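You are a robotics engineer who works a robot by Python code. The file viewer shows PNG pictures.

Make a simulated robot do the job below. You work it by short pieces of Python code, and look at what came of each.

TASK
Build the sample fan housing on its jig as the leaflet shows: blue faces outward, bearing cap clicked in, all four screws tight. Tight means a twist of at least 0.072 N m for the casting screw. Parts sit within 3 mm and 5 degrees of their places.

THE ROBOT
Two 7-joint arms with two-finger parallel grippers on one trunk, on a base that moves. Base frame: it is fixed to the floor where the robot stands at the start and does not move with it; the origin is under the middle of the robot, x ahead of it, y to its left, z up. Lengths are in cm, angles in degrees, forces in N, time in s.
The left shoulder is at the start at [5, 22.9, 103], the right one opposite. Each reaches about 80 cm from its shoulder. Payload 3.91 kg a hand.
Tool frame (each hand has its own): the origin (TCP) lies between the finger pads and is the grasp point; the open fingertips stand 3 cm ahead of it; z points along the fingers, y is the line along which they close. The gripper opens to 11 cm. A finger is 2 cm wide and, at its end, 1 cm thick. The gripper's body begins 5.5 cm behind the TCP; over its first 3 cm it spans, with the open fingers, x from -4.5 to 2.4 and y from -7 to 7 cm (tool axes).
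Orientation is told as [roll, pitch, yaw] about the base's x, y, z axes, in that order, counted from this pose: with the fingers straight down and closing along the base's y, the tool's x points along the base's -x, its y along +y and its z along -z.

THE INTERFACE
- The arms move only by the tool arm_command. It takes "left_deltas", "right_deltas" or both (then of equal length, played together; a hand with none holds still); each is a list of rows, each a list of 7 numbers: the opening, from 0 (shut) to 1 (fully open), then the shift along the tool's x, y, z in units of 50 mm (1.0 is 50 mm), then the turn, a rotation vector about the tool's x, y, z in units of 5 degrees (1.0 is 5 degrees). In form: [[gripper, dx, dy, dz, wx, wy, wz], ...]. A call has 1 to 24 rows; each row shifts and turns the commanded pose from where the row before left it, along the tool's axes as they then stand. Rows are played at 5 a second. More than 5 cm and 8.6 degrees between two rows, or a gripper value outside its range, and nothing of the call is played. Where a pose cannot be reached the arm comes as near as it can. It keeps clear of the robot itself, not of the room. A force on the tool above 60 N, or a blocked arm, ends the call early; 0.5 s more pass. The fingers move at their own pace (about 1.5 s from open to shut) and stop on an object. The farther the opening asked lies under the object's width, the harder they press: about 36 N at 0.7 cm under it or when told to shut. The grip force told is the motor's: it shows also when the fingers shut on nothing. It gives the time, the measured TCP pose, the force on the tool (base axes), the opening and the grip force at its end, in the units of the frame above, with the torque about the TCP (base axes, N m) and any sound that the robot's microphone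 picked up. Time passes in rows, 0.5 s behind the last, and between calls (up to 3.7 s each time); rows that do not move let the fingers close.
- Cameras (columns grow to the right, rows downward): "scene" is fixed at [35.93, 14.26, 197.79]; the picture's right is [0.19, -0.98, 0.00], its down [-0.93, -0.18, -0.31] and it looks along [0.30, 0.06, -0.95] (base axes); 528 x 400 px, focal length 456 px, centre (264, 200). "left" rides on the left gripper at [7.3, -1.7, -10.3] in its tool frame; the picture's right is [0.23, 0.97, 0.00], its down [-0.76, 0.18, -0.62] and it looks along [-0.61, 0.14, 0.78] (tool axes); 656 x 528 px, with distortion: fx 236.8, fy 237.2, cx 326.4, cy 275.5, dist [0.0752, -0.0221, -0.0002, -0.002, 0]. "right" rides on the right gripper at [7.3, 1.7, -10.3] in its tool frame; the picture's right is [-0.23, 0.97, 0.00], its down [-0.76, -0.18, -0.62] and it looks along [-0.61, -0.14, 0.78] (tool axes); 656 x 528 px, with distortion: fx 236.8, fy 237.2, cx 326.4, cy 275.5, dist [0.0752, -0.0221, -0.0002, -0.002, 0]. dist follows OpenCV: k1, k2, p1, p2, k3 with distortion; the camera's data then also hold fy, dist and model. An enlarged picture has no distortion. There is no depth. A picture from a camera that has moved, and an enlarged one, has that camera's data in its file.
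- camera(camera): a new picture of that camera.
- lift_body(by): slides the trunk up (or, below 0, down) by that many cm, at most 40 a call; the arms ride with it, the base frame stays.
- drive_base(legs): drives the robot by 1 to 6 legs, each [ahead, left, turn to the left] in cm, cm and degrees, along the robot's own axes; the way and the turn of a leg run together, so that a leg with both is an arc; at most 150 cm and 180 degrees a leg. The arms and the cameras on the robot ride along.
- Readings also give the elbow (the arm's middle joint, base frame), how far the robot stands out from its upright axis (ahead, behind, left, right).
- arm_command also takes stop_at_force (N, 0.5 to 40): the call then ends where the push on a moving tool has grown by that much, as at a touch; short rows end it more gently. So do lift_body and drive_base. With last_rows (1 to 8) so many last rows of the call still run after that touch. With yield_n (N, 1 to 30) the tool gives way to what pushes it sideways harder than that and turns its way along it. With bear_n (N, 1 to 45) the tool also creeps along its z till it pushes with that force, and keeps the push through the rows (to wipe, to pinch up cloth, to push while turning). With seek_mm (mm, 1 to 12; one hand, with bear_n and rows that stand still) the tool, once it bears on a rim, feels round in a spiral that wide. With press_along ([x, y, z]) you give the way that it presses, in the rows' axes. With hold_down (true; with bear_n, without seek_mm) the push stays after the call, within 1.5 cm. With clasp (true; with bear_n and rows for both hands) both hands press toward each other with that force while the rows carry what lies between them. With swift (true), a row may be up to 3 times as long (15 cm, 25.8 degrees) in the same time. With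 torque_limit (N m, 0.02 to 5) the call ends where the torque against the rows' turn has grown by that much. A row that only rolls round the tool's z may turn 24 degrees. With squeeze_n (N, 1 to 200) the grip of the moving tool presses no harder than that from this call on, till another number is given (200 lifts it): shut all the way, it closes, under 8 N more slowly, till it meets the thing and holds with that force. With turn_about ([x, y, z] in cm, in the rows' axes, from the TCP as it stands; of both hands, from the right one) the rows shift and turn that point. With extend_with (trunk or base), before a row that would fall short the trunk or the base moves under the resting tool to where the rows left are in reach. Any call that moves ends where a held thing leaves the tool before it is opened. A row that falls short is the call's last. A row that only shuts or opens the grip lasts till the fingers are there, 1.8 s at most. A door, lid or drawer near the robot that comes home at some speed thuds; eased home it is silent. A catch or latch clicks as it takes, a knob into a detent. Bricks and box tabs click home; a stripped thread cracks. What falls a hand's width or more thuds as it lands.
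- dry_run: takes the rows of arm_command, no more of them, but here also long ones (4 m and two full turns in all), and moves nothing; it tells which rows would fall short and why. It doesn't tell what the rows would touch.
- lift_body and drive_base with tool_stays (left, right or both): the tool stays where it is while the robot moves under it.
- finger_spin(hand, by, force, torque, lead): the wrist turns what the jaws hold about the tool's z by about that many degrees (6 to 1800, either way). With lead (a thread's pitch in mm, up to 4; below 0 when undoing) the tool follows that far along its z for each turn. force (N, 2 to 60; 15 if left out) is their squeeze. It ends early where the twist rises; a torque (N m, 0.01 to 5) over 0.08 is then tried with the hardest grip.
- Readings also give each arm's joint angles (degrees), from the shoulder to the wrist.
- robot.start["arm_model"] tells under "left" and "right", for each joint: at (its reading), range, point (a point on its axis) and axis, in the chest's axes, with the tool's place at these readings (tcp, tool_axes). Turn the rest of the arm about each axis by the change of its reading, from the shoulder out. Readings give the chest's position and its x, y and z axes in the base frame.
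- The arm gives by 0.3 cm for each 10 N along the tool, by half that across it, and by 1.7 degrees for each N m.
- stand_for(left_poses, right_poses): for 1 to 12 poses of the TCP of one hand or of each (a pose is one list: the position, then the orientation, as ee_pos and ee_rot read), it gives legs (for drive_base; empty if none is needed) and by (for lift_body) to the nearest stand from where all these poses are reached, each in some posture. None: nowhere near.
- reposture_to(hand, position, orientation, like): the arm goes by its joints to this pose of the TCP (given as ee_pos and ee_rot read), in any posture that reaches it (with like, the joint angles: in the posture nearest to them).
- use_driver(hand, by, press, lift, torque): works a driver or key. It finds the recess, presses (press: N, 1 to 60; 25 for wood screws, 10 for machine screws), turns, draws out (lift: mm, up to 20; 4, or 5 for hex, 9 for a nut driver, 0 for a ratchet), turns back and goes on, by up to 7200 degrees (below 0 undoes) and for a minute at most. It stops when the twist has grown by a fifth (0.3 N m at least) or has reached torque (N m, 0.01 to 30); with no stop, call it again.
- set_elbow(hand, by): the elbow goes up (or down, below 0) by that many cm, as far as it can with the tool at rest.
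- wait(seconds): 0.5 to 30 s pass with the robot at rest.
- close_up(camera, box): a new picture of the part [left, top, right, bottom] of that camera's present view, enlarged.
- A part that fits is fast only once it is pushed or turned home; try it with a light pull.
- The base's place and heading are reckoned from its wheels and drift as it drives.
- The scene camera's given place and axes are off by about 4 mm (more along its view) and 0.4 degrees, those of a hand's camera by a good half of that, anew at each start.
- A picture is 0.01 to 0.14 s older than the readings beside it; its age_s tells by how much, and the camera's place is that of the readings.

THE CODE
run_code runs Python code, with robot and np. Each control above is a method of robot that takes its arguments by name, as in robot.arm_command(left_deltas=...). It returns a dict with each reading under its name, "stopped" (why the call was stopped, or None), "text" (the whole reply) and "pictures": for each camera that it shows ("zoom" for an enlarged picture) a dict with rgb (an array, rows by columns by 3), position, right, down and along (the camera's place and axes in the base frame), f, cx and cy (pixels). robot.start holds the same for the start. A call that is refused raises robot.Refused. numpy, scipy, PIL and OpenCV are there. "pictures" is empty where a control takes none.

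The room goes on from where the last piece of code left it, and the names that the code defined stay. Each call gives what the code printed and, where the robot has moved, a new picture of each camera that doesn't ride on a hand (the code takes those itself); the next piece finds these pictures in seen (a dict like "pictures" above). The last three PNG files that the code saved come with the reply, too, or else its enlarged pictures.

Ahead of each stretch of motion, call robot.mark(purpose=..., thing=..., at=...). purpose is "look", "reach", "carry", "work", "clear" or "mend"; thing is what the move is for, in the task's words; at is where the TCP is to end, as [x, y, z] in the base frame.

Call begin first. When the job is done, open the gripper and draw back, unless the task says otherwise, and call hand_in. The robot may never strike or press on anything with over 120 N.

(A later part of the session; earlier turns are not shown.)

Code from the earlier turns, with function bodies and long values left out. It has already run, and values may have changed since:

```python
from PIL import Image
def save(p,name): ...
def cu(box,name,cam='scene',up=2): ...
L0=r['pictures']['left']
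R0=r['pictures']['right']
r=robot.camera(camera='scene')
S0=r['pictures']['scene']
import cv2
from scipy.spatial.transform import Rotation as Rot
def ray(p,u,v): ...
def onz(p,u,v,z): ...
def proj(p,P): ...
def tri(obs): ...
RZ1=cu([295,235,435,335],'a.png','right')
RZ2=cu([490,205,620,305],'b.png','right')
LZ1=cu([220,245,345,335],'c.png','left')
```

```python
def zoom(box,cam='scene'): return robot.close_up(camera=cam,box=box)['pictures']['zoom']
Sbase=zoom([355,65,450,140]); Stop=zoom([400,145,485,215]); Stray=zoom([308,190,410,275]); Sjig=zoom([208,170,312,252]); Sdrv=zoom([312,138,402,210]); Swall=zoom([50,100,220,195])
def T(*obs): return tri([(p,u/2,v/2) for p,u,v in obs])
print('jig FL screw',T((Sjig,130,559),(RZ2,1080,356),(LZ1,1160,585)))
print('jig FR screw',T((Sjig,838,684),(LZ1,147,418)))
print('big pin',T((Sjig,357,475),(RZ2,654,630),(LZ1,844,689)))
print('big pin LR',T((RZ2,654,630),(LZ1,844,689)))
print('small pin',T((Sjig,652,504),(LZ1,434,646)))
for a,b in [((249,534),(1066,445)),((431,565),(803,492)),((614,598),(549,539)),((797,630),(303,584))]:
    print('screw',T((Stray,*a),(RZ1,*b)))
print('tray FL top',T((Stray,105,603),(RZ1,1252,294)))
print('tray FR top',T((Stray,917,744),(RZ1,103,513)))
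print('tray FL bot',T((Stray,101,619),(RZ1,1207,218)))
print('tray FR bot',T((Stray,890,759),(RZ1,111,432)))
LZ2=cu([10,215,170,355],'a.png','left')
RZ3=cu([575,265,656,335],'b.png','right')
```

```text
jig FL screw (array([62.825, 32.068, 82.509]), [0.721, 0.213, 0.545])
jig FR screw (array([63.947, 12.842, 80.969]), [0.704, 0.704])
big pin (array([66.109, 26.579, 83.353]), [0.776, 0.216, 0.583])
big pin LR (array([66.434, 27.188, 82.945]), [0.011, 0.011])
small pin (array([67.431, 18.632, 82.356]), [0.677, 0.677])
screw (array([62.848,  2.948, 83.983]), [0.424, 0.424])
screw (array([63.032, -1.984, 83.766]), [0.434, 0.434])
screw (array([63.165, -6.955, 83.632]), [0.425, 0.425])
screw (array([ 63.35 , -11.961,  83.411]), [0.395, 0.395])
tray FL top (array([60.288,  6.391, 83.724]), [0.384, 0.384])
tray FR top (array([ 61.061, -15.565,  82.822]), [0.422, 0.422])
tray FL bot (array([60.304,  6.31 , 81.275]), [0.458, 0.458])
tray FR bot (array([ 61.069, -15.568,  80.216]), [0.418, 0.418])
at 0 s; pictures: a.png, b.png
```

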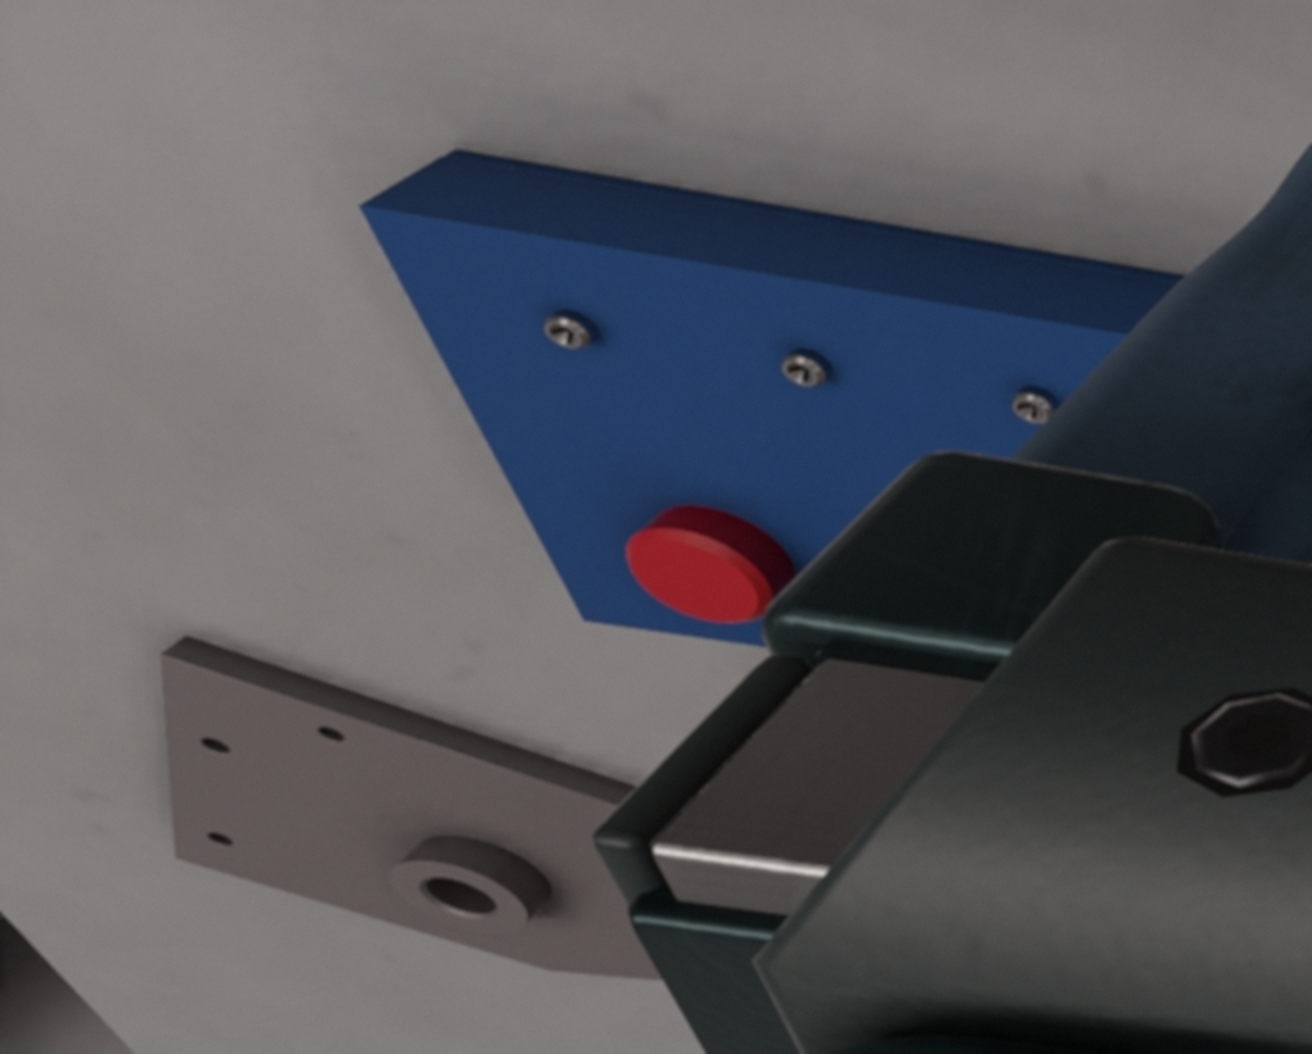

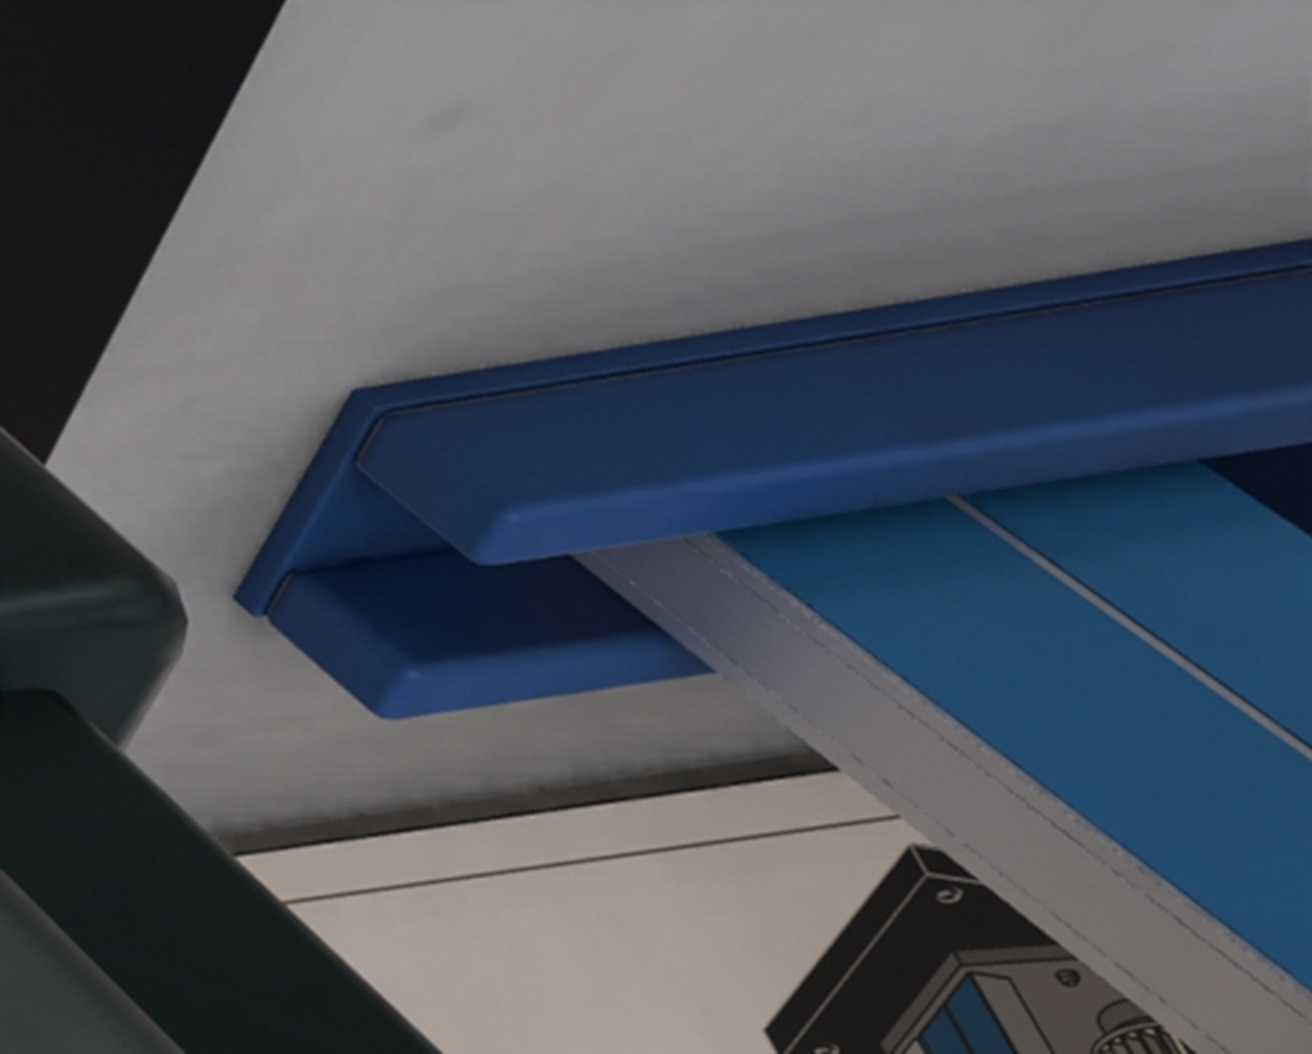

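```python
from scipy.optimize import least_squares
R_BASE=np.array([[-1,0,0],[0,1,0],[0,0,-1]],float)  # columns tool axes at rpy 0
def Rof(rpy): return Rot.from_euler('xyz',rpy,degrees=True).as_matrix()@R_BASE
def rpyof(R): return Rot.from_matrix(R@R_BASE.T).as_euler('xyz',degrees=True)
CAL={'scene':np.zeros(6),'left':np.zeros(6),'right':np.zeros(6)}
def corr(p,cam,e=None):
    e=CAL[cam] if e is None else e
    A=np.array([p['right'],p['down'],p['along']],float).T
    U,_,Vt=np.linalg.svd(A); A=U@Vt
    q={k:v for k,v in p.items()}
    q['position']=np.array(p['position'])+A@e[:3]
    B=A@Rot.from_rotvec(np.radians(e[3:])).as_matrix()
    q['right'],q['down'],q['along']=B.T
    return q
OBS=[] # name,cam,pic,u,v
def add(cam,p,d,s=2):
    for n,(u,v) in d.items(): OBS.append((n,cam,p,u/s,v/s))
add('scene',Sjig,dict(jFL=(130,559),jFR=(838,684),pinB=(357,475),pinS=(652,504),jBL=(230,102),jBR=(915,218)))
add('right',RZ2,dict(jFL=(1080,356),pinB=(654,630)))
add('left',LZ1,dict(jFL=(1160,585),jFR=(147,418),pinB=(844,689),pinS=(434,646)))
add('scene',Stray,dict(s1=(249,533),s2=(431,565),s3=(614,597),s4=(797,630),tFL=(105,603),tFR=(917,744),tFLb=(101,619),tFRb=(890,759),tBR=(957,289),tBL=(175,156),cap=(792,370)))
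add('right',RZ1,dict(s1=(1066,445),s2=(803,492),s3=(549,539),s4=(303,584),tFL=(1252,294),tFR=(103,513),tFLb=(1207,218),tFRb=(111,432)))
add('left',LZ2,dict(s2=(1031,409),s3=(801,372),s4=(564,333),tFR=(361,206),tFRb=(458,150),tBR=(585,620),cap=(695,580),h1=(216,745),h2=(331,734),h3=(220,839),tpc1=(163,656),tpc1b=(188,636),tpc2=(177,857),tboss=(459,895)))
add('scene',Stop,dict(h1=(728,580),h2=(572,606),h3=(822,408),tpc1=(704,735),tpc1b=(694,744),tpc2=(902,370),tboss=(527,344)))
SAMEZ=[['jFL','jFR','jBL','jBR'],['pinB','pinS'],['s1','s2','s3','s4'],['tFL','tFR','tBR','tBL'],['tFLb','tFRb','tpc1b'],['h1','h2','h3','tpc1','tpc2']]
PT={}
def BA(verbose=True):
    names=sorted({o[0] for o in OBS}); idx={n:i for i,n in enumerate(names)}
    for n in names:
        if n not in PT:
            o=[o for o in OBS if o[0]==n][0]; PT[n]=onz(o[2],o[3],o[4],83)
    cams=['scene','left','right']
    x0=np.concatenate([CAL[c] for c in cams]+[PT[n] for n in names])
    sig=np.array([.3,.3,.6,.3,.3,.3]+[.17,.17,.3,.17,.17,.17]*2)
    def f(x):
        E={c:x[6*i:6*i+6] for i,c in enumerate(cams)}; P=x[18:].reshape(-1,3); res=[x[:18]/sig]; cache={}
        for n,c,p,u,v in OBS:
            if id(p) not in cache: cache[id(p)]=corr(p,c,E[c])
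            res.append((proj(cache[id(p)],P[idx[n]])-[u,v])/0.8)
        for g in SAMEZ:
            z=np.array([P[idx[n]][2] for n in g if n in idx]); res.append((z-z.mean())/0.02)
        return np.concatenate(res)
    s=least_squares(f,x0)
    for i,c in enumerate(cams): CAL[c]=s.x[6*i:6*i+6]
    for n in names: PT[n]=s.x[18:].reshape(-1,3)[idx[n]]
    if verbose:
        print('cost',s.cost,CAL)
        for n in names: print(n,PT[n])
    return s
s=BA()
```

```text
cost 15.842920421702402 {'scene': array([-0.022, -0.075, -0.217,  0.131, -0.414,  0.086]), 'left': array([-0.061, -0.086, -0.628,  0.015, -0.276, -0.199]), 'right': array([ 0.126,  0.024,  0.571, -0.063, -0.087,  0.043])}
cap [ 70.575 -10.49   83.775]
h1 [ 84.485 -29.425  80.895]
h2 [ 83.142 -25.865  80.898]
h3 [ 89.277 -31.375  80.898]
jBL [76.823 32.653 81.747]
jBR [77.028 13.304 81.747]
jFL [63.429 32.51  81.748]
jFR [63.643 13.155 81.746]
pinB [66.622 26.853 82.822]
pinS [67.304 18.895 82.819]
s1 [63.464  3.381 83.061]
s2 [63.507 -1.602 83.059]
s3 [63.57  -6.592 83.062]
s4 [ 63.609 -11.576  83.065]
tBL [73.861  6.974 82.662]
tBR [ 74.113 -14.952  82.661]
tFL [60.943  6.871 82.664]
tFLb [60.986  6.833 80.089]
tFR [ 61.225 -15.101  82.662]
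tFRb [ 61.24  -15.095  80.085]
tboss [ 89.17  -24.051  81.823]
tpc1 [ 80.561 -29.072  80.895]
tpc1b [ 80.6   -29.149  80.083]
tpc2 [ 90.621 -33.177  80.891]
at 0 s; pictures: none, as the robot has not moved
```

```python
def Z(p,u,v,z,cam='scene',s=2): return onz(corr(p,cam),u/s,v/s,z)
def height(p,base,u,v,cam='scene',s=2):
    o,d=ray(corr(p,cam),u/s,v/s); t=((base[:2]-o[:2])@d[:2])/(d[:2]@d[:2]); X=o+t*d; return X,np.linalg.norm(X[:2]-base[:2])
zb=80.9
for n,uv in dict(cFL=(161,651),cBL=(219,302),cFM=(527,724),cFR=(767,669),hB=(317,617),hS=(617,656)).items(): print(n,Z(Sbase,*uv,zb))
for n,(a,b) in dict(LF=((215,593),(323,361)),LB=((243,426),(351,187)),BL=((357,364),(477,115)),BR=((650,420),(797,175)),RB=((745,512),(900,280)),RF=((732,603),(889,373))).items():
    B=Z(Sbase,*a,zb); print(n,B,height(Sbase,B,*b))
print('boss',Z(Sbase,491,531,81.9),Z(Sbase,424,525,81.9),Z(Sbase,559,538,81.9))
print('table corners',[Z(S0,*uv,80.1) for uv in [(22,465),(1003,644),(1012,221),(160,91)]])
print('leaflet bottom',[Z(S0,*uv,80.1) for uv in [(283,262),(574,309)]])
SW1=cu([55,115,135,165],'a.png'); SW2=cu([120,125,215,180],'b.png')
```

```text
cFL [100.71   -2.529  80.9  ]
cBL [111.577  -2.808  80.9  ]
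cFM [100.374 -12.325  80.9  ]
cFR [103.184 -18.439  80.9  ]
hB [102.494  -6.504  80.9  ]
hS [102.826 -14.484  80.9  ]
LF [102.7    -3.742  80.9  ] (array([102.696,  -3.756,  92.842]), np.float64(0.01505269834973083))
LB [107.878  -3.895  80.9  ] (array([107.867,  -3.938,  92.606]), np.float64(0.04429210032196304))
BL [110.356  -6.724  80.9  ] (array([110.347,  -6.755,  92.837]), np.float64(0.032299138695094216))
BR [110.111 -14.708  80.9  ] (array([110.108, -14.715,  92.822]), np.float64(0.00708246709498363))
RB [107.782 -17.47   80.9  ] (array([107.763, -17.512,  92.579]), np.float64(0.046356157461961534))
RF [104.976 -17.358  80.9  ] (array([104.967, -17.379,  92.785]), np.float64(0.023037673058595682))
boss [105.339 -10.6    81.9  ] [105.186  -8.827  81.9  ] [105.467 -12.4    81.9  ]
table corners [array([51.963, 87.118, 80.1  ]), array([ 53.304, -41.81 ,  80.1  ]), array([113.552, -41.213,  80.1  ]), array([112.043,  87.485,  80.1  ])]
leaflet bottom [array([87.477, 60.96 , 80.1  ]), array([88.054, 18.662, 80.1  ])]
at 0 s; pictures: a.png, b.png
```

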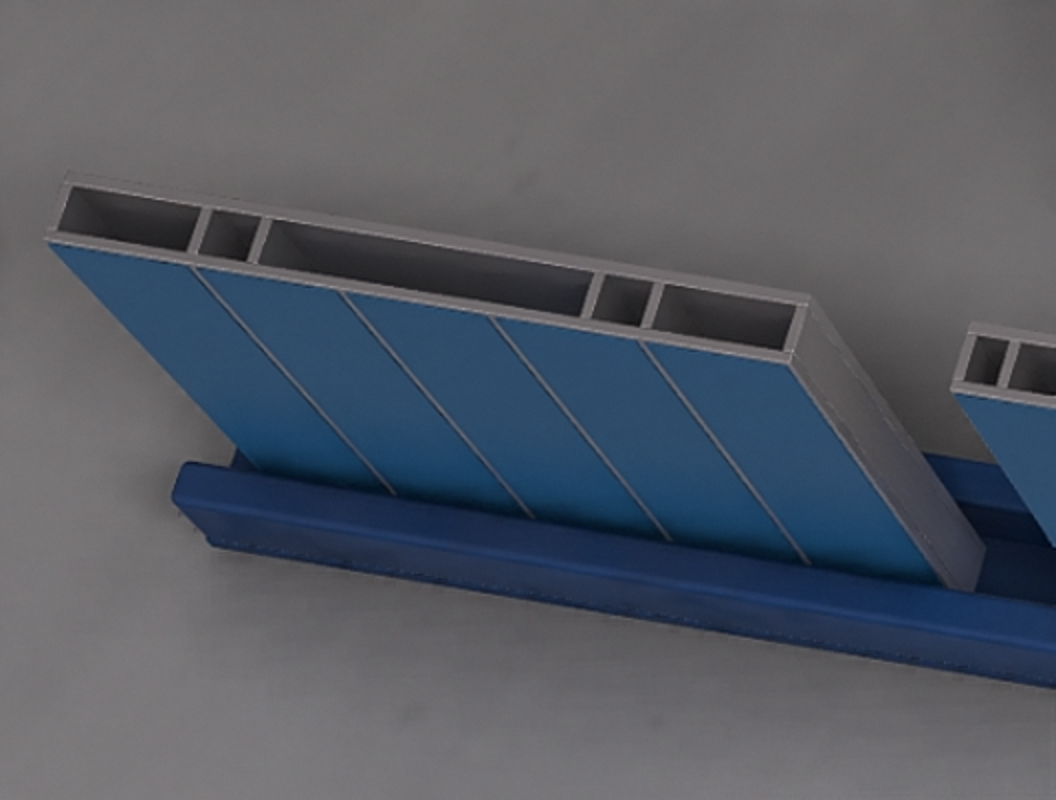

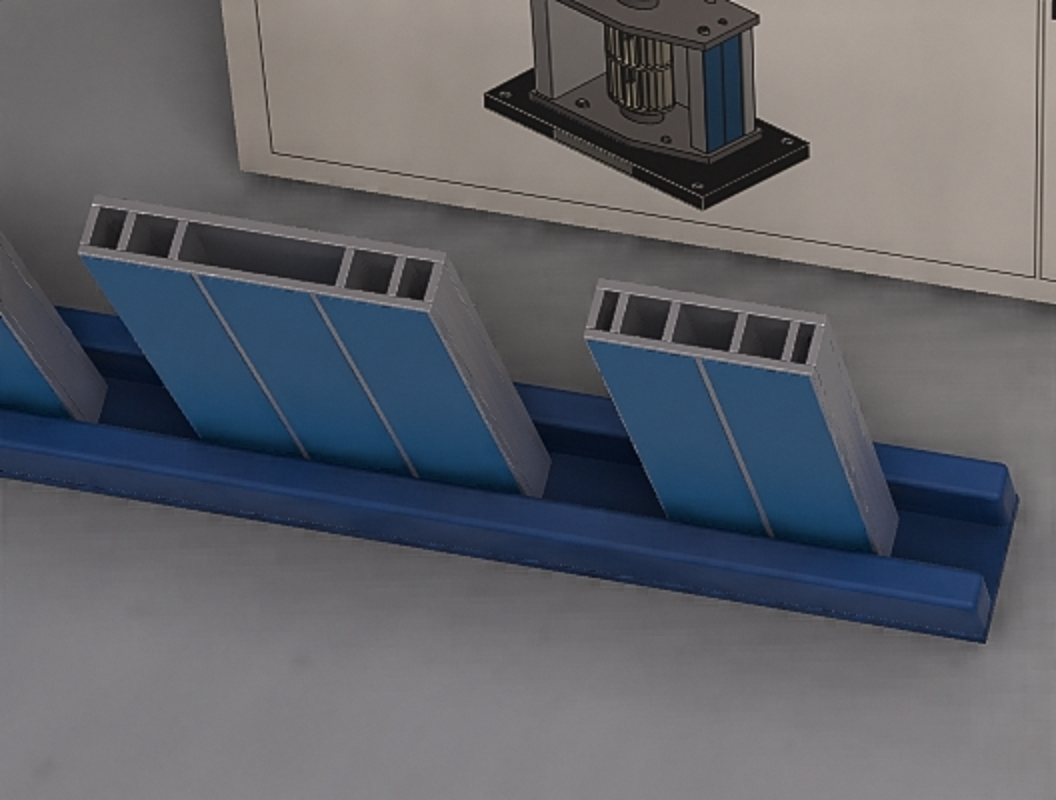

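```python
zw=92.3
for n,p,uvs in [('long',SW1,[(47,240),(68,172),(811,295),(793,362),(229,235),(624,302)]),('mid',SW2,[(79,252),(95,197),(445,254),(433,311),(152,236),(371,272)]),('short',SW2,[(585,336),(599,280),(826,315),(816,374),(645,320),(767,339)])]:
    print(n,[Z(p,*uv,zw)[:2] for uv in uvs])
B=Z(SW1,986,546,80.4); print(B,height(SW1,B,811,295))
B=Z(SW2,551,458,80.4); print(B,height(SW2,B,445,254))
B=Z(SW2,899,516,80.4); print(B,height(SW2,B,826,315))
print('rack',Z(SW2,986,643,80.1),Z(SW2,1019,497,80.4),Z(SW1,208,545,80.1))
print('bush',Z(Stray,555,332,83.4),Z(Stray,500,332,83.4),Z(Stray,610,332,83.4),Z(Stray,538,332,83.4),Z(Stray,573,332,83.4))
print('cap',Z(Stray,792,370,83.8),Z(Stray,733,372,83.7),Z(Stray,851,372,83.7))
B=np.array([70.42,2.4,83]); print('rotor top',height(Stray,B,335,192),height(Stray,B,343,171))
print('rotor bottom', Z(Stray,285,288,82.7),Z(Stray,181,288,82.7),Z(Stray,285,391,82.7))
print('block', [Z(Sdrv,*uv,80.1) for uv in [(86,650),(860,763)]])
B=Z(Sdrv,860,763,80.1); print(height(Sdrv,B,934,674))
SD1=cu([325,140,375,195],'a.png')
SD2=cu([318,195,358,237],'b.png')
```

```text
long [array([79.005, 77.477]), array([80.498, 77.557]), array([80.653, 62.401]), array([79.202, 62.329]), array([79.775, 73.999]), array([79.827, 65.948])]
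mid [array([79.218, 59.127]), array([80.635, 59.157]), array([80.744, 50.822]), array([79.301, 50.719]), array([79.924, 57.585]), array([79.985, 52.377])]
short [array([79.344, 47.134]), array([80.769, 47.172]), array([80.886, 41.837]), array([79.41 , 41.713]), array([79.99 , 45.884]), array([80.049, 43.022])]
[80.673 62.417 80.4  ] (array([80.67, 62.42, 92.26]), np.float64(0.0033722951515535553))
[80.803 50.83  80.4  ] (array([80.783, 50.854, 92.206]), np.float64(0.031076474733627527))
[80.907 41.825 80.4  ] (array([80.895, 41.843, 92.278]), np.float64(0.021558288115256605))
rack [78.09  38.961 80.1  ] [81.975 38.976 80.4  ] [77.685 78.981 80.1  ]
bush [70.557 -4.031 83.4  ] [70.272 -2.544 83.4  ] [70.842 -5.518 83.4  ] [70.469 -3.572 83.4  ] [70.65  -4.518 83.4  ]
cap [ 70.586 -10.466  83.8  ] [70.256 -8.909 83.7  ] [ 70.864 -12.079  83.7  ]
rotor top (array([70.714,  3.335, 91.659]), np.float64(0.980279254913986)) (array([70.731,  3.394, 93.419]), np.float64(1.0420372248479466))
rotor bottom [70.616  3.387 82.7  ] [70.072  6.229 82.7  ] [67.692  2.963 82.7  ]
block [array([77.326,  8.391, 80.1  ]), array([ 77.989, -10.544,  80.1  ])]
(array([ 77.995, -10.534,  86.986]), np.float64(0.011366494070626617))
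at 0 s; pictures: a.png, b.png
```

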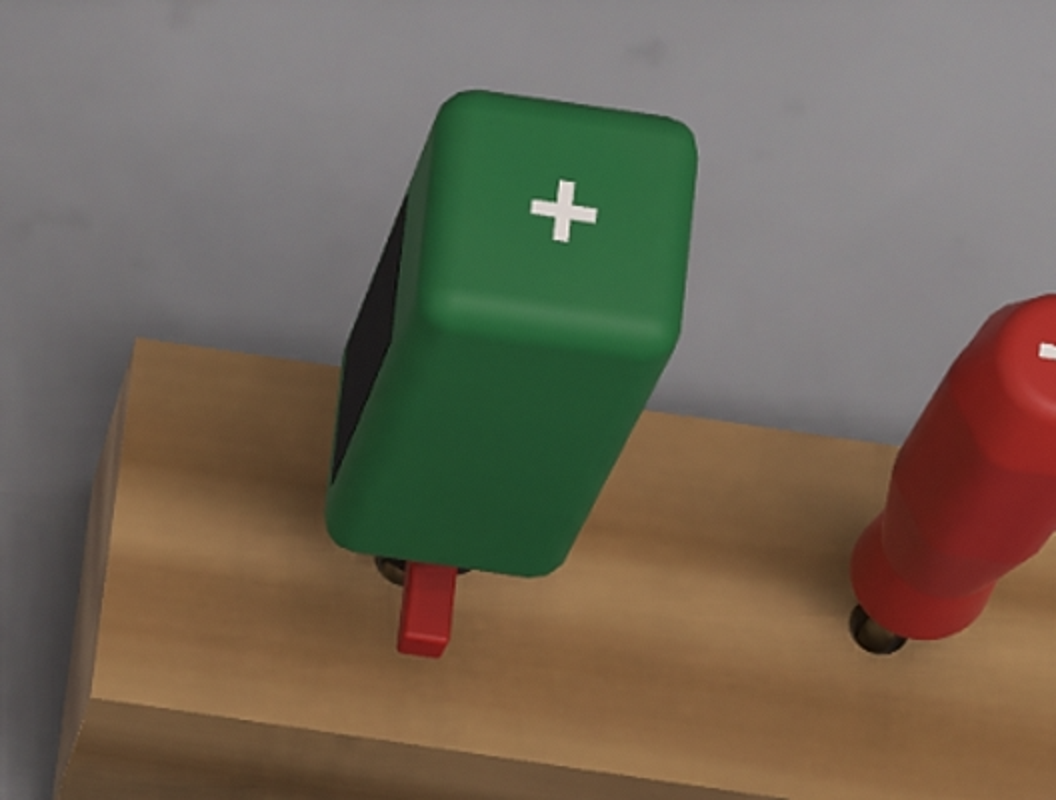

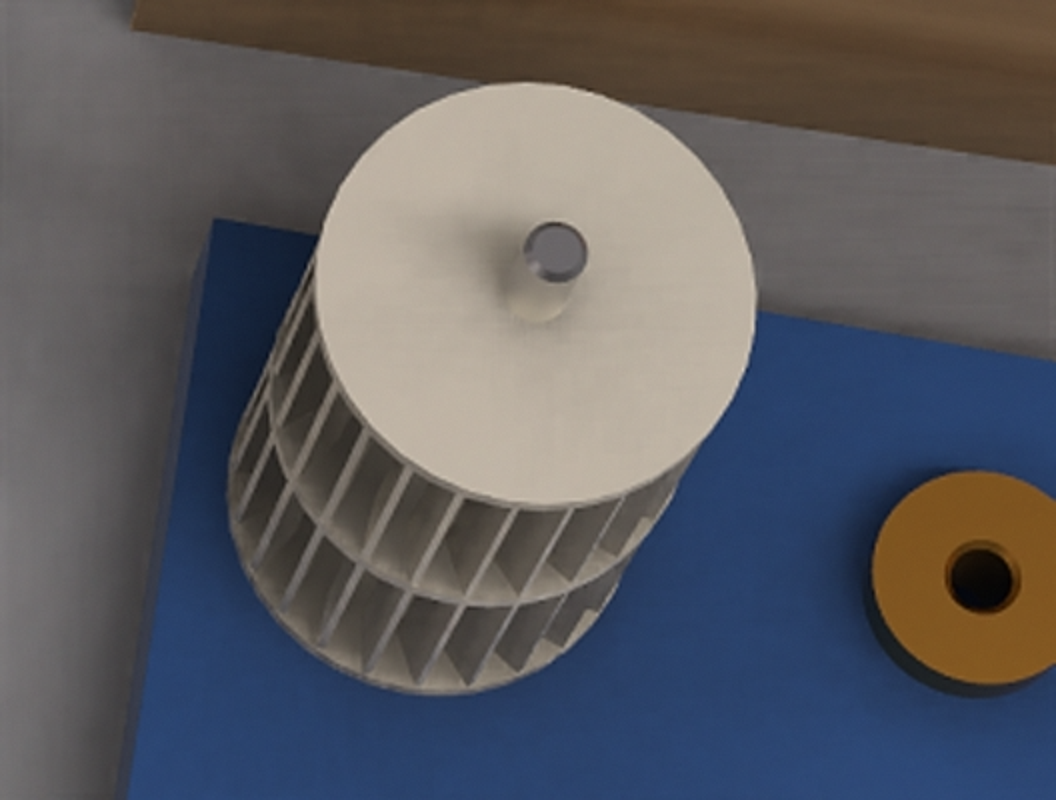

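```python
H1=cu([155,280,265,395],'a.png'); H2=cu([335,305,450,400],'b.png'); H3=cu([200,0,360,90],'c.png','left')
print('drv', Z(SD1,428,560,87), Z(Sdrv,718,500,87))
B=np.array([81.45,1.9,87]); print(height(SD1,B,564,211))
B=Z(Sdrv,718,500,87); print(height(Sdrv,B,866,293))
print([Z(Sdrv,*uv,87) for uv in [(117,555),(150,281),(954,396),(934,674)]])
for pitch in [0,-20,-30,-45,-60]:
    R=Rof([0,pitch,0]); P=np.array([105.3,-10.6,81.3])-2.5*R[:,2]
    print(pitch,R[:,2],robot.stand_for(right_poses=[list(P)+[0,pitch,0]])['text'])
```

```text
drv [81.049  2.889 87.   ] [81.311 -5.154 87.   ]
(array([ 81.721,   2.999, 100.837]), np.float64(1.1314348139660815))
(array([81.207, -5.392, 99.885]), np.float64(0.26031807103331367))
[array([77.342,  8.388, 87.   ]), array([84.295,  8.672, 87.   ]), array([ 84.935, -10.28 ,  87.   ]), array([ 77.989, -10.531,  87.   ])]
0 [ 0.  0. -1.] legs: [[30.0, 0.0, 0.0], [0.0, 0.0, 60.0]]
by: 0.0
-20 [ 0.342  0.    -0.94 ] legs: [[30.0, 0.0, 0.0], [0.0, 0.0, 60.0]]
by: 0.0
-30 [ 0.5    0.    -0.866] legs: [[30.0, 7.5, 0.0], [0.0, 0.0, 30.0]]
by: 0.0
-45 [ 0.707  0.    -0.707] legs: [[37.5, 7.5, 0.0]]
by: 0.0
-60 [ 0.866  0.    -0.5  ] legs: [[37.5, 0.0, 0.0]]
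by: 0.0
at 0 s; pictures: scene, a.png, b.png, c.png
```

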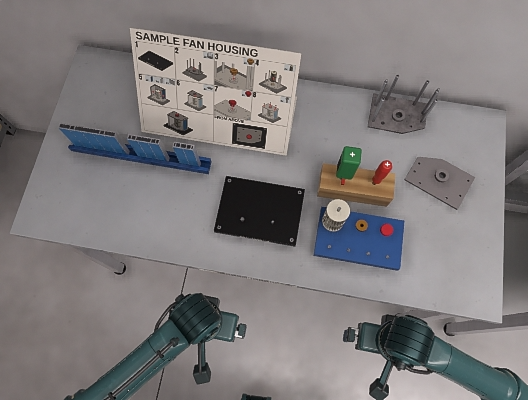

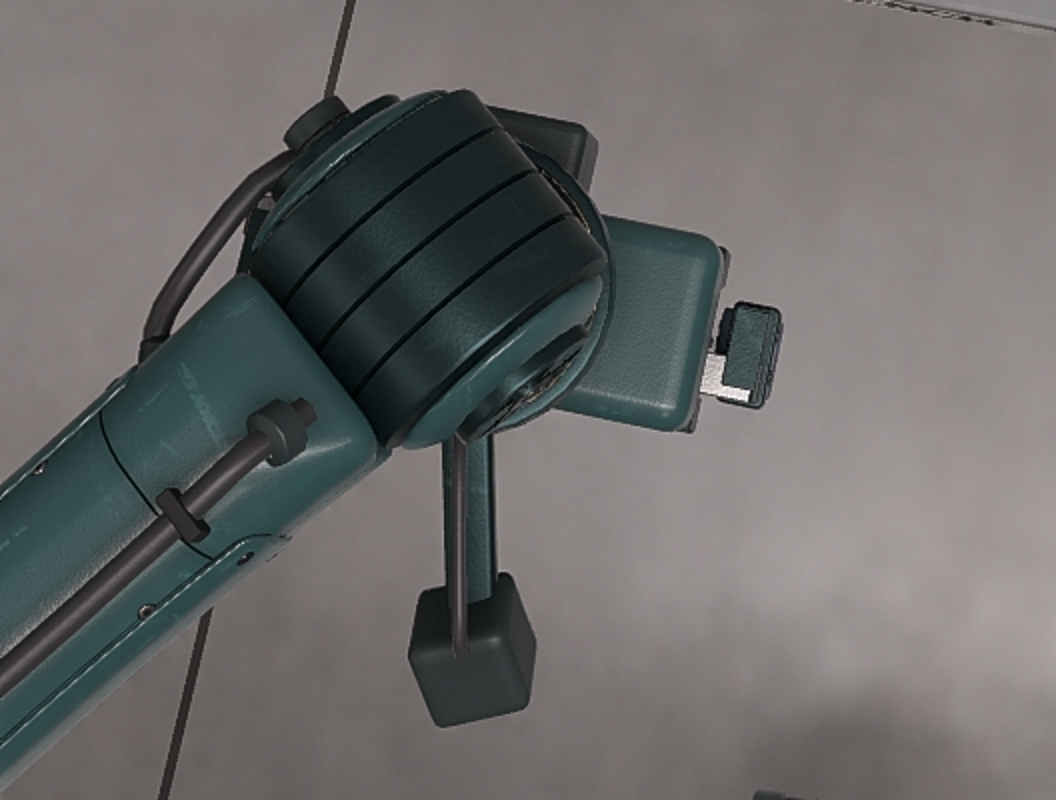

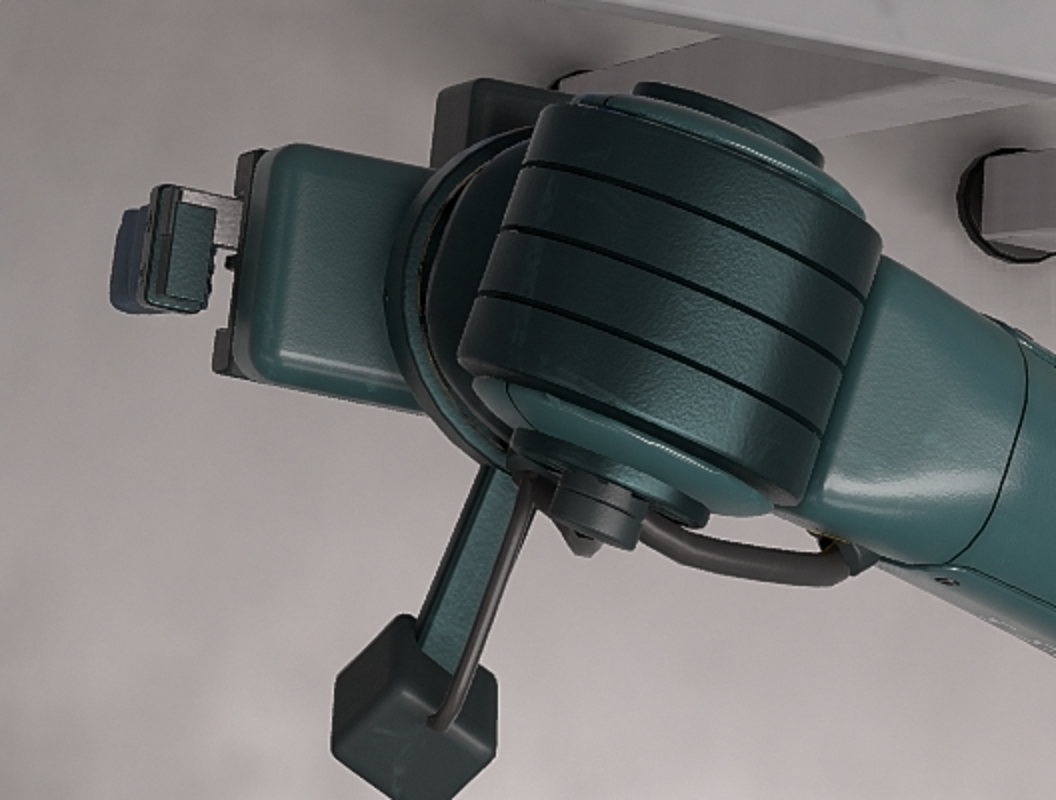

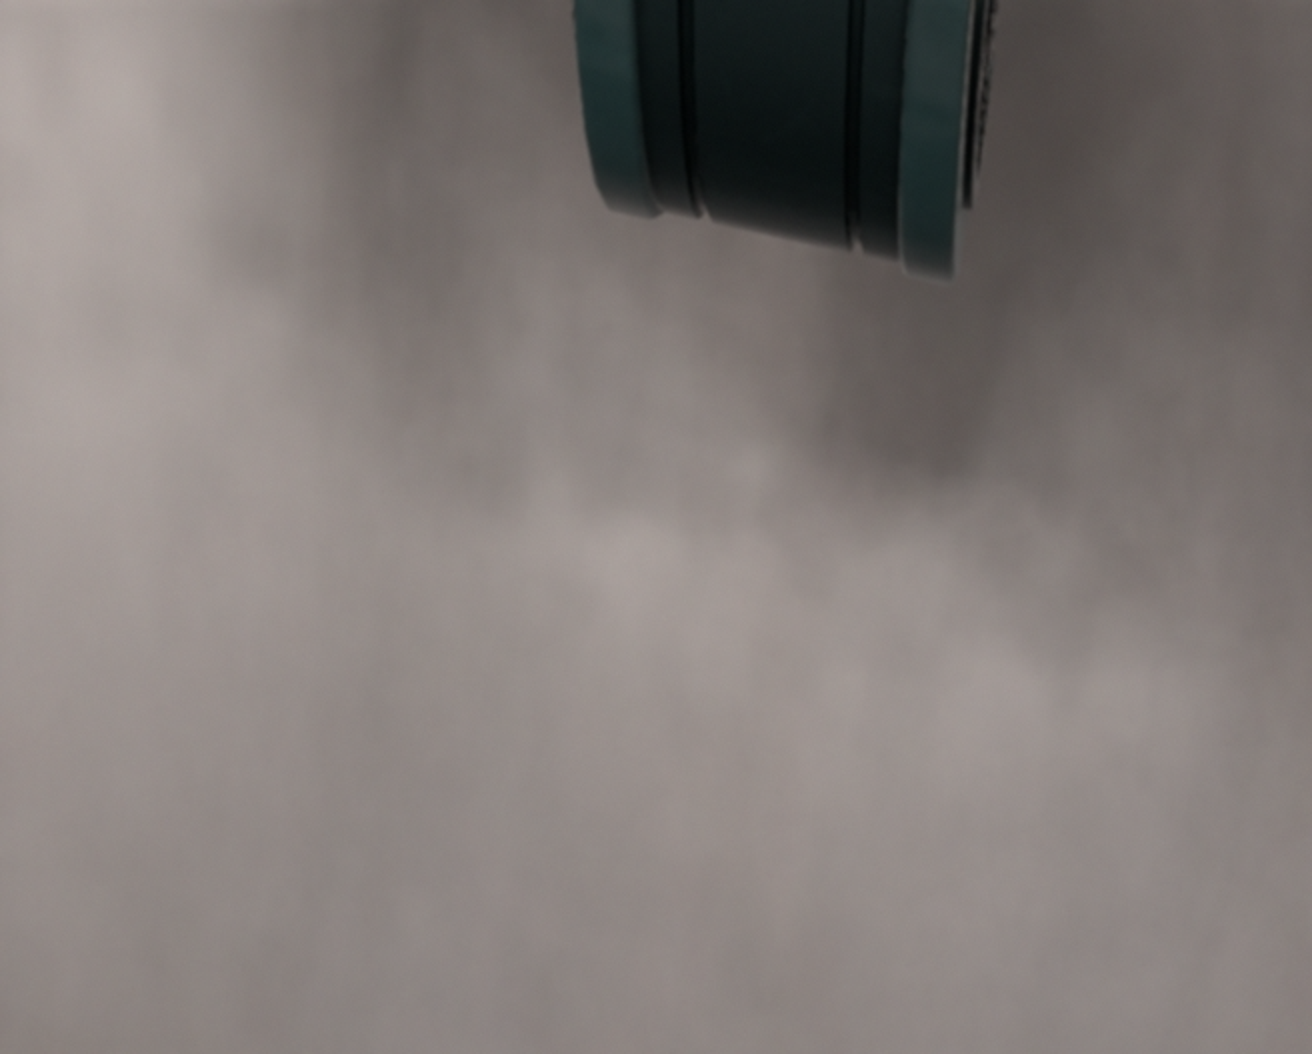

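```python
st=robot.start
tl=np.array(st['left_ee_pos']); tr=np.array(st['right_ee_pos'])
for n,uv,z in [('rail a',(240,152),112.8),('rail b',(214,371),112.8),('carriage a',(153,185),112.8),('carriage b',(140,305),112.8),('box',(440,90),114),('box',(475,79),116),('wrist',(386,285),119)]:
    print(n,Z(H2,*uv,z)-tr)
for n,uv,z in [('rail a',(730,250),113.5),('rail b',(694,432),113.5),('carr',(783,312),113.5),('box',(598,143),114),('box',(585,125),116),('cam',(440,727),117),('cam',(533,705),117)]:
    print(n,Z(H1,*uv,z)-tl)
print('knee',tri([(corr(H3,'left'),780/2,235/2),(corr(S0,'scene'),256,395.5)]))
AM=st['arm_model']
def fk(h,q,full=False):
    m=AM[h]; R=np.eye(3); t=np.zeros(3); pts=[]; axs=[]
    for i in range(7):
        a=np.array(m['axis'][i]); a=a/np.linalg.norm(a); p=np.array(m['point'][i])
        pts.append(R@p+t); axs.append(R@a)
        Ri=Rot.from_rotvec(a*np.radians(q[i]-m['at'][i])).as_matrix()
        t=t+R@(p-Ri@p); R=R@Ri
    P=R@np.array(m['tcp'])+t; Rt=R@np.array(m['tool_axes']).T
    return (P,Rt,np.array(pts),np.array(axs)) if full else (P,Rt)
for h in AM:
    P,Rt,pts,_=fk(h,np.zeros(7),True); print(h,P,Rt,pts)
print(robot.dry_run(right_deltas=[[1,-4,0,0,0,0,0]])['text'])
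```

```text
rail a [2.306 5.545 6.47 ]
rail b [-2.234  5.516  6.47 ]
carriage a [1.275 7.283 6.47 ]
carriage b [-1.211  7.225  6.47 ]
box [4.269 1.758 7.67 ]
box [4.403 1.525 9.67 ]
wrist [-0.209  3.519 12.67 ]
rail a [ 2.483 -5.537  6.42 ]
rail b [-2.097 -5.567  6.42 ]
carr [ 1.224 -7.198  6.42 ]
box [ 4.451 -1.639  6.92 ]
box [ 4.671 -1.453  8.92 ]
cam [-9.792 -1.295  9.92 ]
cam [-8.896 -3.357  9.92 ]
knee (array([21.725, 15.214, 43.643]), [0.054, 0.054])
left [  5.007  22.89  -79.998] [[-1. -0. -0.]
 [-0.  1. -0.]
 [ 0. -0. -1.]] [[  5.     16.46    0.   ]
 [  5.     22.9     0.   ]
 [  5.002  22.902  -9.304]
 [  7.004  22.9   -31.002]
 [  5.004  22.899 -40.599]
 [  5.001  22.895 -60.998]
 [  5.     22.893 -66.498]]
right [  5.008 -22.912 -80.002] [[-1.  0.  0.]
 [ 0.  1. -0.]
 [-0. -0. -1.]] [[  5.    -16.46    0.   ]
 [  5.    -22.9     0.   ]
 [  4.997 -22.904  -9.301]
 [  7.002 -22.908 -30.999]
 [  4.998 -22.908 -40.599]
 [  5.005 -22.911 -61.002]
 [  5.006 -22.911 -66.502]]
right hand would fall short: row 1 (row 1: the arm is stretched; short by 1.7 cm and 0.0 degrees; the last pose is in reach with the trunk moved by 5.0 cm; with extend_with the robot looks for a place from which the rows are in reach)
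at 0 s; pictures: scene
```

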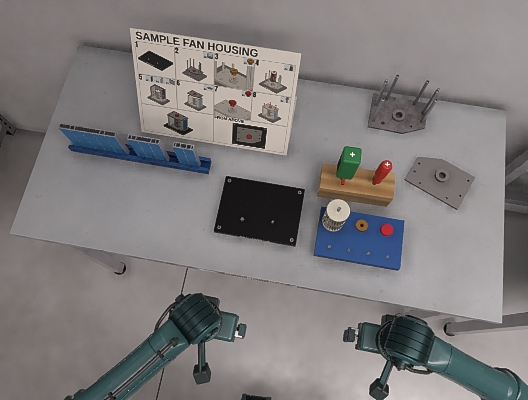

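```python
for x in [90,95,100,105,110,120]:
    try: print(x,robot.stand_for(left_poses=[[x,33,90,0,0,0]],right_poses=[[x,-13,90,0,0,0]])['text'].replace('\n',' '))
    except Exception as e: print(x,e)
Rp=[[104.3,-10.6,84,0,-20,-2],[68.7,22.9,85.7,0,-20,1],[70.5,-4,86,0,0,45],[89.2,-24,84,0,0,80],[69.7,22.9,99,0,0,-80],[63.5,-11.6,100,0,0,0],[67,29.7,114,0,0,0],[81,3,99,0,0,0]]
Lp=[[80,70,91,0,0,90],[74.6,22.9,108,0,0,-90],[71,16,108,0,0,0],[69.5,29.7,108,0,0,0]]
print(robot.stand_for(left_poses=Lp,right_poses=Rp)['text'])
# leaflet lean
S0c=corr(S0,'scene')
for (u,v),y in [((261,57),61.1),((602,107),18.8)]:
    o,d=ray(S0c,u/2,v/2); print(o+d*(y-o[1])/d[1])
```

```text
90 legs: [[37.5, 0.0, 0.0]] by: 0.0
95 legs: [[37.5, 7.5, 0.0]] by: 0.0
100 legs: [[37.5, 7.5, 0.0]] by: 0.0
105 legs: None by: None
110 legs: None by: None
120 legs: None by: None
legs: [[37.5, 22.5, 0.0]]
by: 0.0
[102.649  61.1   105.49 ]
[100.192  18.8   109.705]
at 0 s; pictures: scene
```

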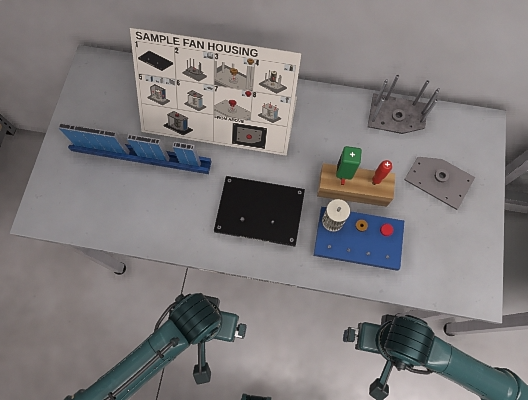

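```python
def ik(h,P,R,chest,q0,w=0.002):
    rg=np.array(AM[h]['range']); q0=np.clip(np.array(q0,float),rg[:,0]+1.01,rg[:,1]-1.01)
    def f(q):
        p,r=fk(h,q); return np.concatenate([p+chest-P,20*Rot.from_matrix(r@R.T).as_rotvec(),w*(q-q0)])
    s=least_squares(f,q0,bounds=(rg[:,0]+1,rg[:,1]-1),max_nfev=60)
    p,r,pts,_=fk(h,s.x,True)
    return s.x,np.linalg.norm(s.fun[:6]),pts[3]+chest
chest=np.array([35,12,112.])
q=[60,50,-60,80,-30,80,-60]
for p in Rp:
    q,e,el=ik('right',np.array(p[:3]),Rof(p[3:]),chest,q); print(p,q.round(0),round(e,2),el.round(0))
q=AM['left']['at']
for p in [[80,44,95,0,0,45],[80,44,91,0,0,90],[80,70,91,0,0,90],[80,70,108,0,0,90],[77,45,108,0,0,0],[74.6,22.9,108,0,0,-90],[74.6,22.9,93,0,0,-90],[80,44,91,0,0,-90],[71,16,108,0,0,0],[69.5,29.7,108,0,0,0]]:
    q,e,el=ik('left',np.array(p[:3]),Rof(p[3:]),chest,q); print(p,q.round(0),round(e,2),el.round(0))
```

```text
[104.3, -10.6, 84, 0, -20, -2] [  84.   19. -101.   40.  -93.   59. -153.] 0.0 [ 70. -19. 108.]
[68.7, 22.9, 85.7, 0, -20, 1] [  84.   -6. -101.  103. -117.   88.  -69.] 0.0 [ 70.  -6. 109.]
[70.5, -4, 86, 0, 0, 45] [  88.   47. -102.  124.  -99.   80. -147.] 0.0 [ 62. -32. 111.]
[89.2, -24, 84, 0, 0, 80] [ 111.   45. -146.  102. -119.   45. -171.] 11.97 [ 62. -32. 119.]
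[69.7, 22.9, 99, 0, 0, -80] [ 134.  -13. -121.   92.  -39.   59.  -24.] 0.0 [ 62.  -2. 132.]
[63.5, -11.6, 100, 0, 0, 0] [ 149.   62. -137.  140.  -68.   77. -115.] 0.0 [ 49. -38. 125.]
[67, 29.7, 114, 0, 0, 0] [ 139.  -18. -103.   67.  -36.   86. -102.] 0.0 [ 59.   1. 133.]
[81, 3, 99, 0, 0, 0] [ 126.   20. -127.   96.  -56.   68. -122.] 0.0 [ 65. -20. 128.]
[80, 44, 95, 0, 0, 45] [-40. 138.  21. 103. 123. -58.  74.] 0.0 [ 56.  55. 129.]
[80, 44, 91, 0, 0, 90] [-42. 146.  12. 103. 131. -46. 114.] 0.0 [ 59.  52. 130.]
[80, 70, 91, 0, 0, 90] [-48. 123.   9.  66. 131. -64.  73.] 0.0 [ 54.  61. 122.]
[80, 70, 108, 0, 0, 90] [-32. 129.   8.  58. 133. -86.  71.] 0.0 [ 52.  59. 128.]
[77, 45, 108, 0, 0, 0] [-24. 130.  29. 103. 125. -81.  29.] 0.0 [ 50.  58. 130.]
[74.6, 22.9, 108, 0, 0, -90] [-58. 146.  80. 107. 117. -90. -19.] 0.01 [ 63.  51. 126.]
[74.6, 22.9, 93, 0, 0, -90] [-65. 146.  62. 116. 103. -67. -16.] 0.99 [ 65.  51. 122.]
[80, 44, 91, 0, 0, -90] [-65. 121.  54. 103. 100. -73. -51.] 0.0 [ 56.  61. 118.]
[71, 16, 108, 0, 0, 0] [-64. 146.  90. 115. 115. -86.  82.] 3.87 [ 64.  51. 124.]
[69.5, 29.7, 108, 0, 0, 0] [-62. 130.  88. 121. 116. -98.  73.] 0.0 [ 59.  57. 122.]
at 0 s; pictures: none, as the robot has not moved
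```

```python
chest=np.array([35,13,112.]); q0=np.array(AM['left']['at'])
for seed in [[100,40,-90,100,120,-70,-50],[130,50,-120,100,120,-70,-50],[80,50,-70,100,90,-90,-30]]:
    q,e,el=ik('left',np.array([80,44.4,104]),Rof([0,0,-90]),chest,seed); print(q.round(0),e,el)
    for t in np.linspace(0,1,7):
        P,R,pts,_=fk('left',q0+(q-q0)*t,True); print('   ',(P+chest).round(0),R[:,2].round(2),(pts[3]+chest).round(0))
q=[100,40,-90,100,120,-70,-50]
for p in [[80,44,92,0,0,-90],[71,16,108,0,0,0],[71,16,94,0,0,0],[80,55,92,0,0,90],[69.5,29.7,108,0,0,0],[69.5,29.7,94,0,0,0],[80,67,92,0,0,90],[74.6,25.9,108,0,0,-90],[74.6,25.9,94,0,0,-90]]:
    q,e,el=ik('left',np.array(p[:3]),Rof(p[3:]),chest,q); print(p,q.round(0),round(e,2),el.round(0))
```

```text
[112.  60. -98. 100. 102. -99. -50.] 0.00031577866390476256 [ 55.992  61.824 118.109]
    [ 73.  39. 116.] [ 0.  0. -1.] [ 49.  56. 134.]
    [ 71.  51. 117.] [ 0.11 -0.08 -0.99] [ 41.  61. 130.]
    [ 69.  58. 113.] [ 0.16 -0.22 -0.96] [ 37.  65. 123.]
    [ 70.  58. 107.] [ 0.14 -0.36 -0.92] [ 39.  67. 116.]
    [ 73.  53. 103.] [ 0.06 -0.4  -0.91] [ 44.  67. 112.]
    [ 77.  48. 102.] [-0.02 -0.28 -0.96] [ 51.  65. 113.]
    [ 80.  44. 104.] [-0. -0. -1.] [ 56.  62. 118.]
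[ 134.   55. -129.  100.  113.  -86.  -54.] 0.0001679813367342861 [ 54.581  60.398 124.344]
    [ 73.  39. 116.] [ 0.  0. -1.] [ 49.  56. 134.]
    [ 71.  52. 116.] [ 0.13 -0.13 -0.98] [ 40.  62. 129.]
    [ 69.  57. 111.] [ 0.2  -0.33 -0.92] [ 36.  65. 121.]
    [ 71.  55. 105.] [ 0.16 -0.5  -0.85] [ 39.  67. 114.]
    [ 75.  48. 101.] [ 0.04 -0.53 -0.85] [ 46.  66. 112.]
    [ 78.  43. 101.] [-0.04 -0.35 -0.93] [ 53.  64. 116.]
    [ 80.  44. 104.] [ 0. -0. -1.] [ 55.  60. 124.]
[  89.   59.  -69.  100.   93. -110.  -49.] 0.0003507284094323498 [ 57.607  61.491 112.494]
    [ 73.  39. 116.] [ 0.  0. -1.] [ 49.  56. 134.]
    [ 71.  50. 117.] [ 0.09 -0.05 -0.99] [ 42.  61. 130.]
    [ 69.  57. 113.] [ 0.13 -0.15 -0.98] [ 38.  65. 123.]
    [ 70.  59. 108.] [ 0.1  -0.25 -0.96] [ 39.  67. 116.]
    [ 72.  56. 104.] [ 0.04 -0.29 -0.95] [ 44.  67. 111.]
    [ 76.  50. 102.] [-0.02 -0.22 -0.98] [ 51.  65. 110.]
    [ 80.  44. 104.] [ 0. -0. -1.] [ 58.  61. 112.]
[80, 44, 92, 0, 0, -90] [ 100.   61. -105.  104.   93.  -83.  -49.] 0.0 [ 56.  62. 114.]
[71, 16, 108, 0, 0, 0] [ 132.   20. -108.  106.  128.  -79.   77.] 0.0 [ 63.  45. 131.]
[71, 16, 94, 0, 0, 0] [ 120.   16. -119.  113.  111.  -62.   85.] 0.0 [ 67.  43. 126.]
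[80, 55, 92, 0, 0, 90] [ 127.   65. -141.   95.  104.  -73.  111.] 0.0 [ 52.  63. 120.]
[69.5, 29.7, 108, 0, 0, 0] [ 137.   46. -113.  121.  123.  -86.   67.] 0.0 [ 56.  57. 128.]
[69.5, 29.7, 94, 0, 0, 0] [ 122.   45. -123.  128.  102.  -69.   75.] 0.0 [ 60.  56. 123.]
[80, 67, 92, 0, 0, 90] [ 120.   71. -133.   76.  103.  -79.   89.] 0.0 [ 51.  65. 116.]
[74.6, 25.9, 108, 0, 0, -90] [121.  38. -99. 108. 116. -92. -21.] 0.0 [ 62.  53. 125.]
[74.6, 25.9, 94, 0, 0, -90] [ 107.   38. -108.  115.   99.  -78.  -16.] 0.0 [ 65.  54. 119.]
at 0 s; pictures: none, as the robot has not moved
```

```python
robot.mark(purpose="reach",thing="base casting",at=[76,6.5,115])
r=robot.lift_body(by=9); print(r['text'])
r=robot.drive_base(legs=[[35,13,0]]); print(r['text']); LAST=r
L1=robot.camera(camera='left')['pictures']['left']; R1=robot.camera(camera='right')['pictures']['right']
save(L1,'a.png'); save(R1,'b.png')
for p in (L1,R1): print({k:v for k,v in p.items() if k in('position','right','down','along')})
print(robot.camera(camera='right').keys())
```

```text
clock: 1.7
left_ee_pos: [38.15, 25.98, 116.03]
left_ee_rot: [0.0, 0.0, 0.0]
left_force: [-0.7, -0.5, -0.6]
left_ft_torque: [0.02, -0.01, 0.0]
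left_width: 11.01
left_grip_force: 0.0
left_joint angles: [-17.4, 136.6, 38.5, 104.7, 135.7, -89.6, 37.7]
left_elbow: [13.42, 43.41, 133.69]
right_ee_pos: [41.12, -6.65, 115.28]
right_ee_rot: [0.0, -0.1, 0.0]
right_force: [0.7, -0.6, -0.2]
right_ft_torque: [0.01, 0.01, 0.01]
right_width: 10.99
right_grip_force: 0.0
right_joint angles: [106.6, 21.2, -69.8, 91.3, -72.3, 115.0, -103.2]
right_elbow: [33.3, -32.56, 121.09]
trunk travel left (down, up): [-34.0, 16.3]
robot x, y, heading: [0.42, -0.07, -0.1]
stands out: [45.7, 29.5, 50.8, 39.1]
chest position: [0.03, 0.01, 111.94]
chest axes: [[1.0, 0.0, -0.0002], [0.0, 1.0, 0.0], [0.0002, 0.0, 1.0]]
clock: 4.5
left_ee_pos: [72.3, 37.89, 116.06]
left_ee_rot: [0.0, 0.0, -0.6]
left_force: [-0.2, 0.9, -1.0]
left_ft_torque: [0.01, -0.01, 0.03]
left_width: 11.01
left_grip_force: 0.0
left_joint angles: [-17.3, 136.7, 38.5, 104.6, 135.7, -89.7, 37.7]
left_elbow: [47.96, 55.44, 133.75]
right_ee_pos: [75.03, 5.27, 115.53]
right_ee_rot: [0.0, 0.0, -0.5]
right_force: [0.0, 0.4, 0.5]
right_ft_torque: [-0.01, -0.01, 0.03]
right_width: 10.99
right_grip_force: 0.1
right_joint angles: [106.7, 21.2, -69.7, 91.2, -72.2, 115.0, -103.2]
right_elbow: [67.21, -20.46, 121.23]
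trunk travel left (down, up): [-34.0, 16.3]
robot x, y, heading: [33.84, 12.05, -0.4]
stands out: [45.6, 29.5, 50.7, 39.1]
chest position: [33.97, 12.13, 111.93]
chest axes: [[1.0, -0.009, 0.0001], [0.009, 1.0, 0.0], [-0.0001, 0.0, 1.0]]
{'position': array([ 64.98,  36.11, 126.5 ]), 'right': array([-0.218,  0.976, -0.001]), 'down': array([0.763, 0.171, 0.623]), 'along': array([ 0.609,  0.136, -0.782])}
{'position': array([ 67.66,   7.03, 125.64]), 'right': array([0.236, 0.972, 0.002]), 'down': array([ 0.759, -0.185,  0.624]), 'along': array([ 0.607, -0.146, -0.781])}
dict_keys(['stopped', 'text', 'taken', 'pictures'])
at 5 s; pictures: scene, a.png, b.png
```

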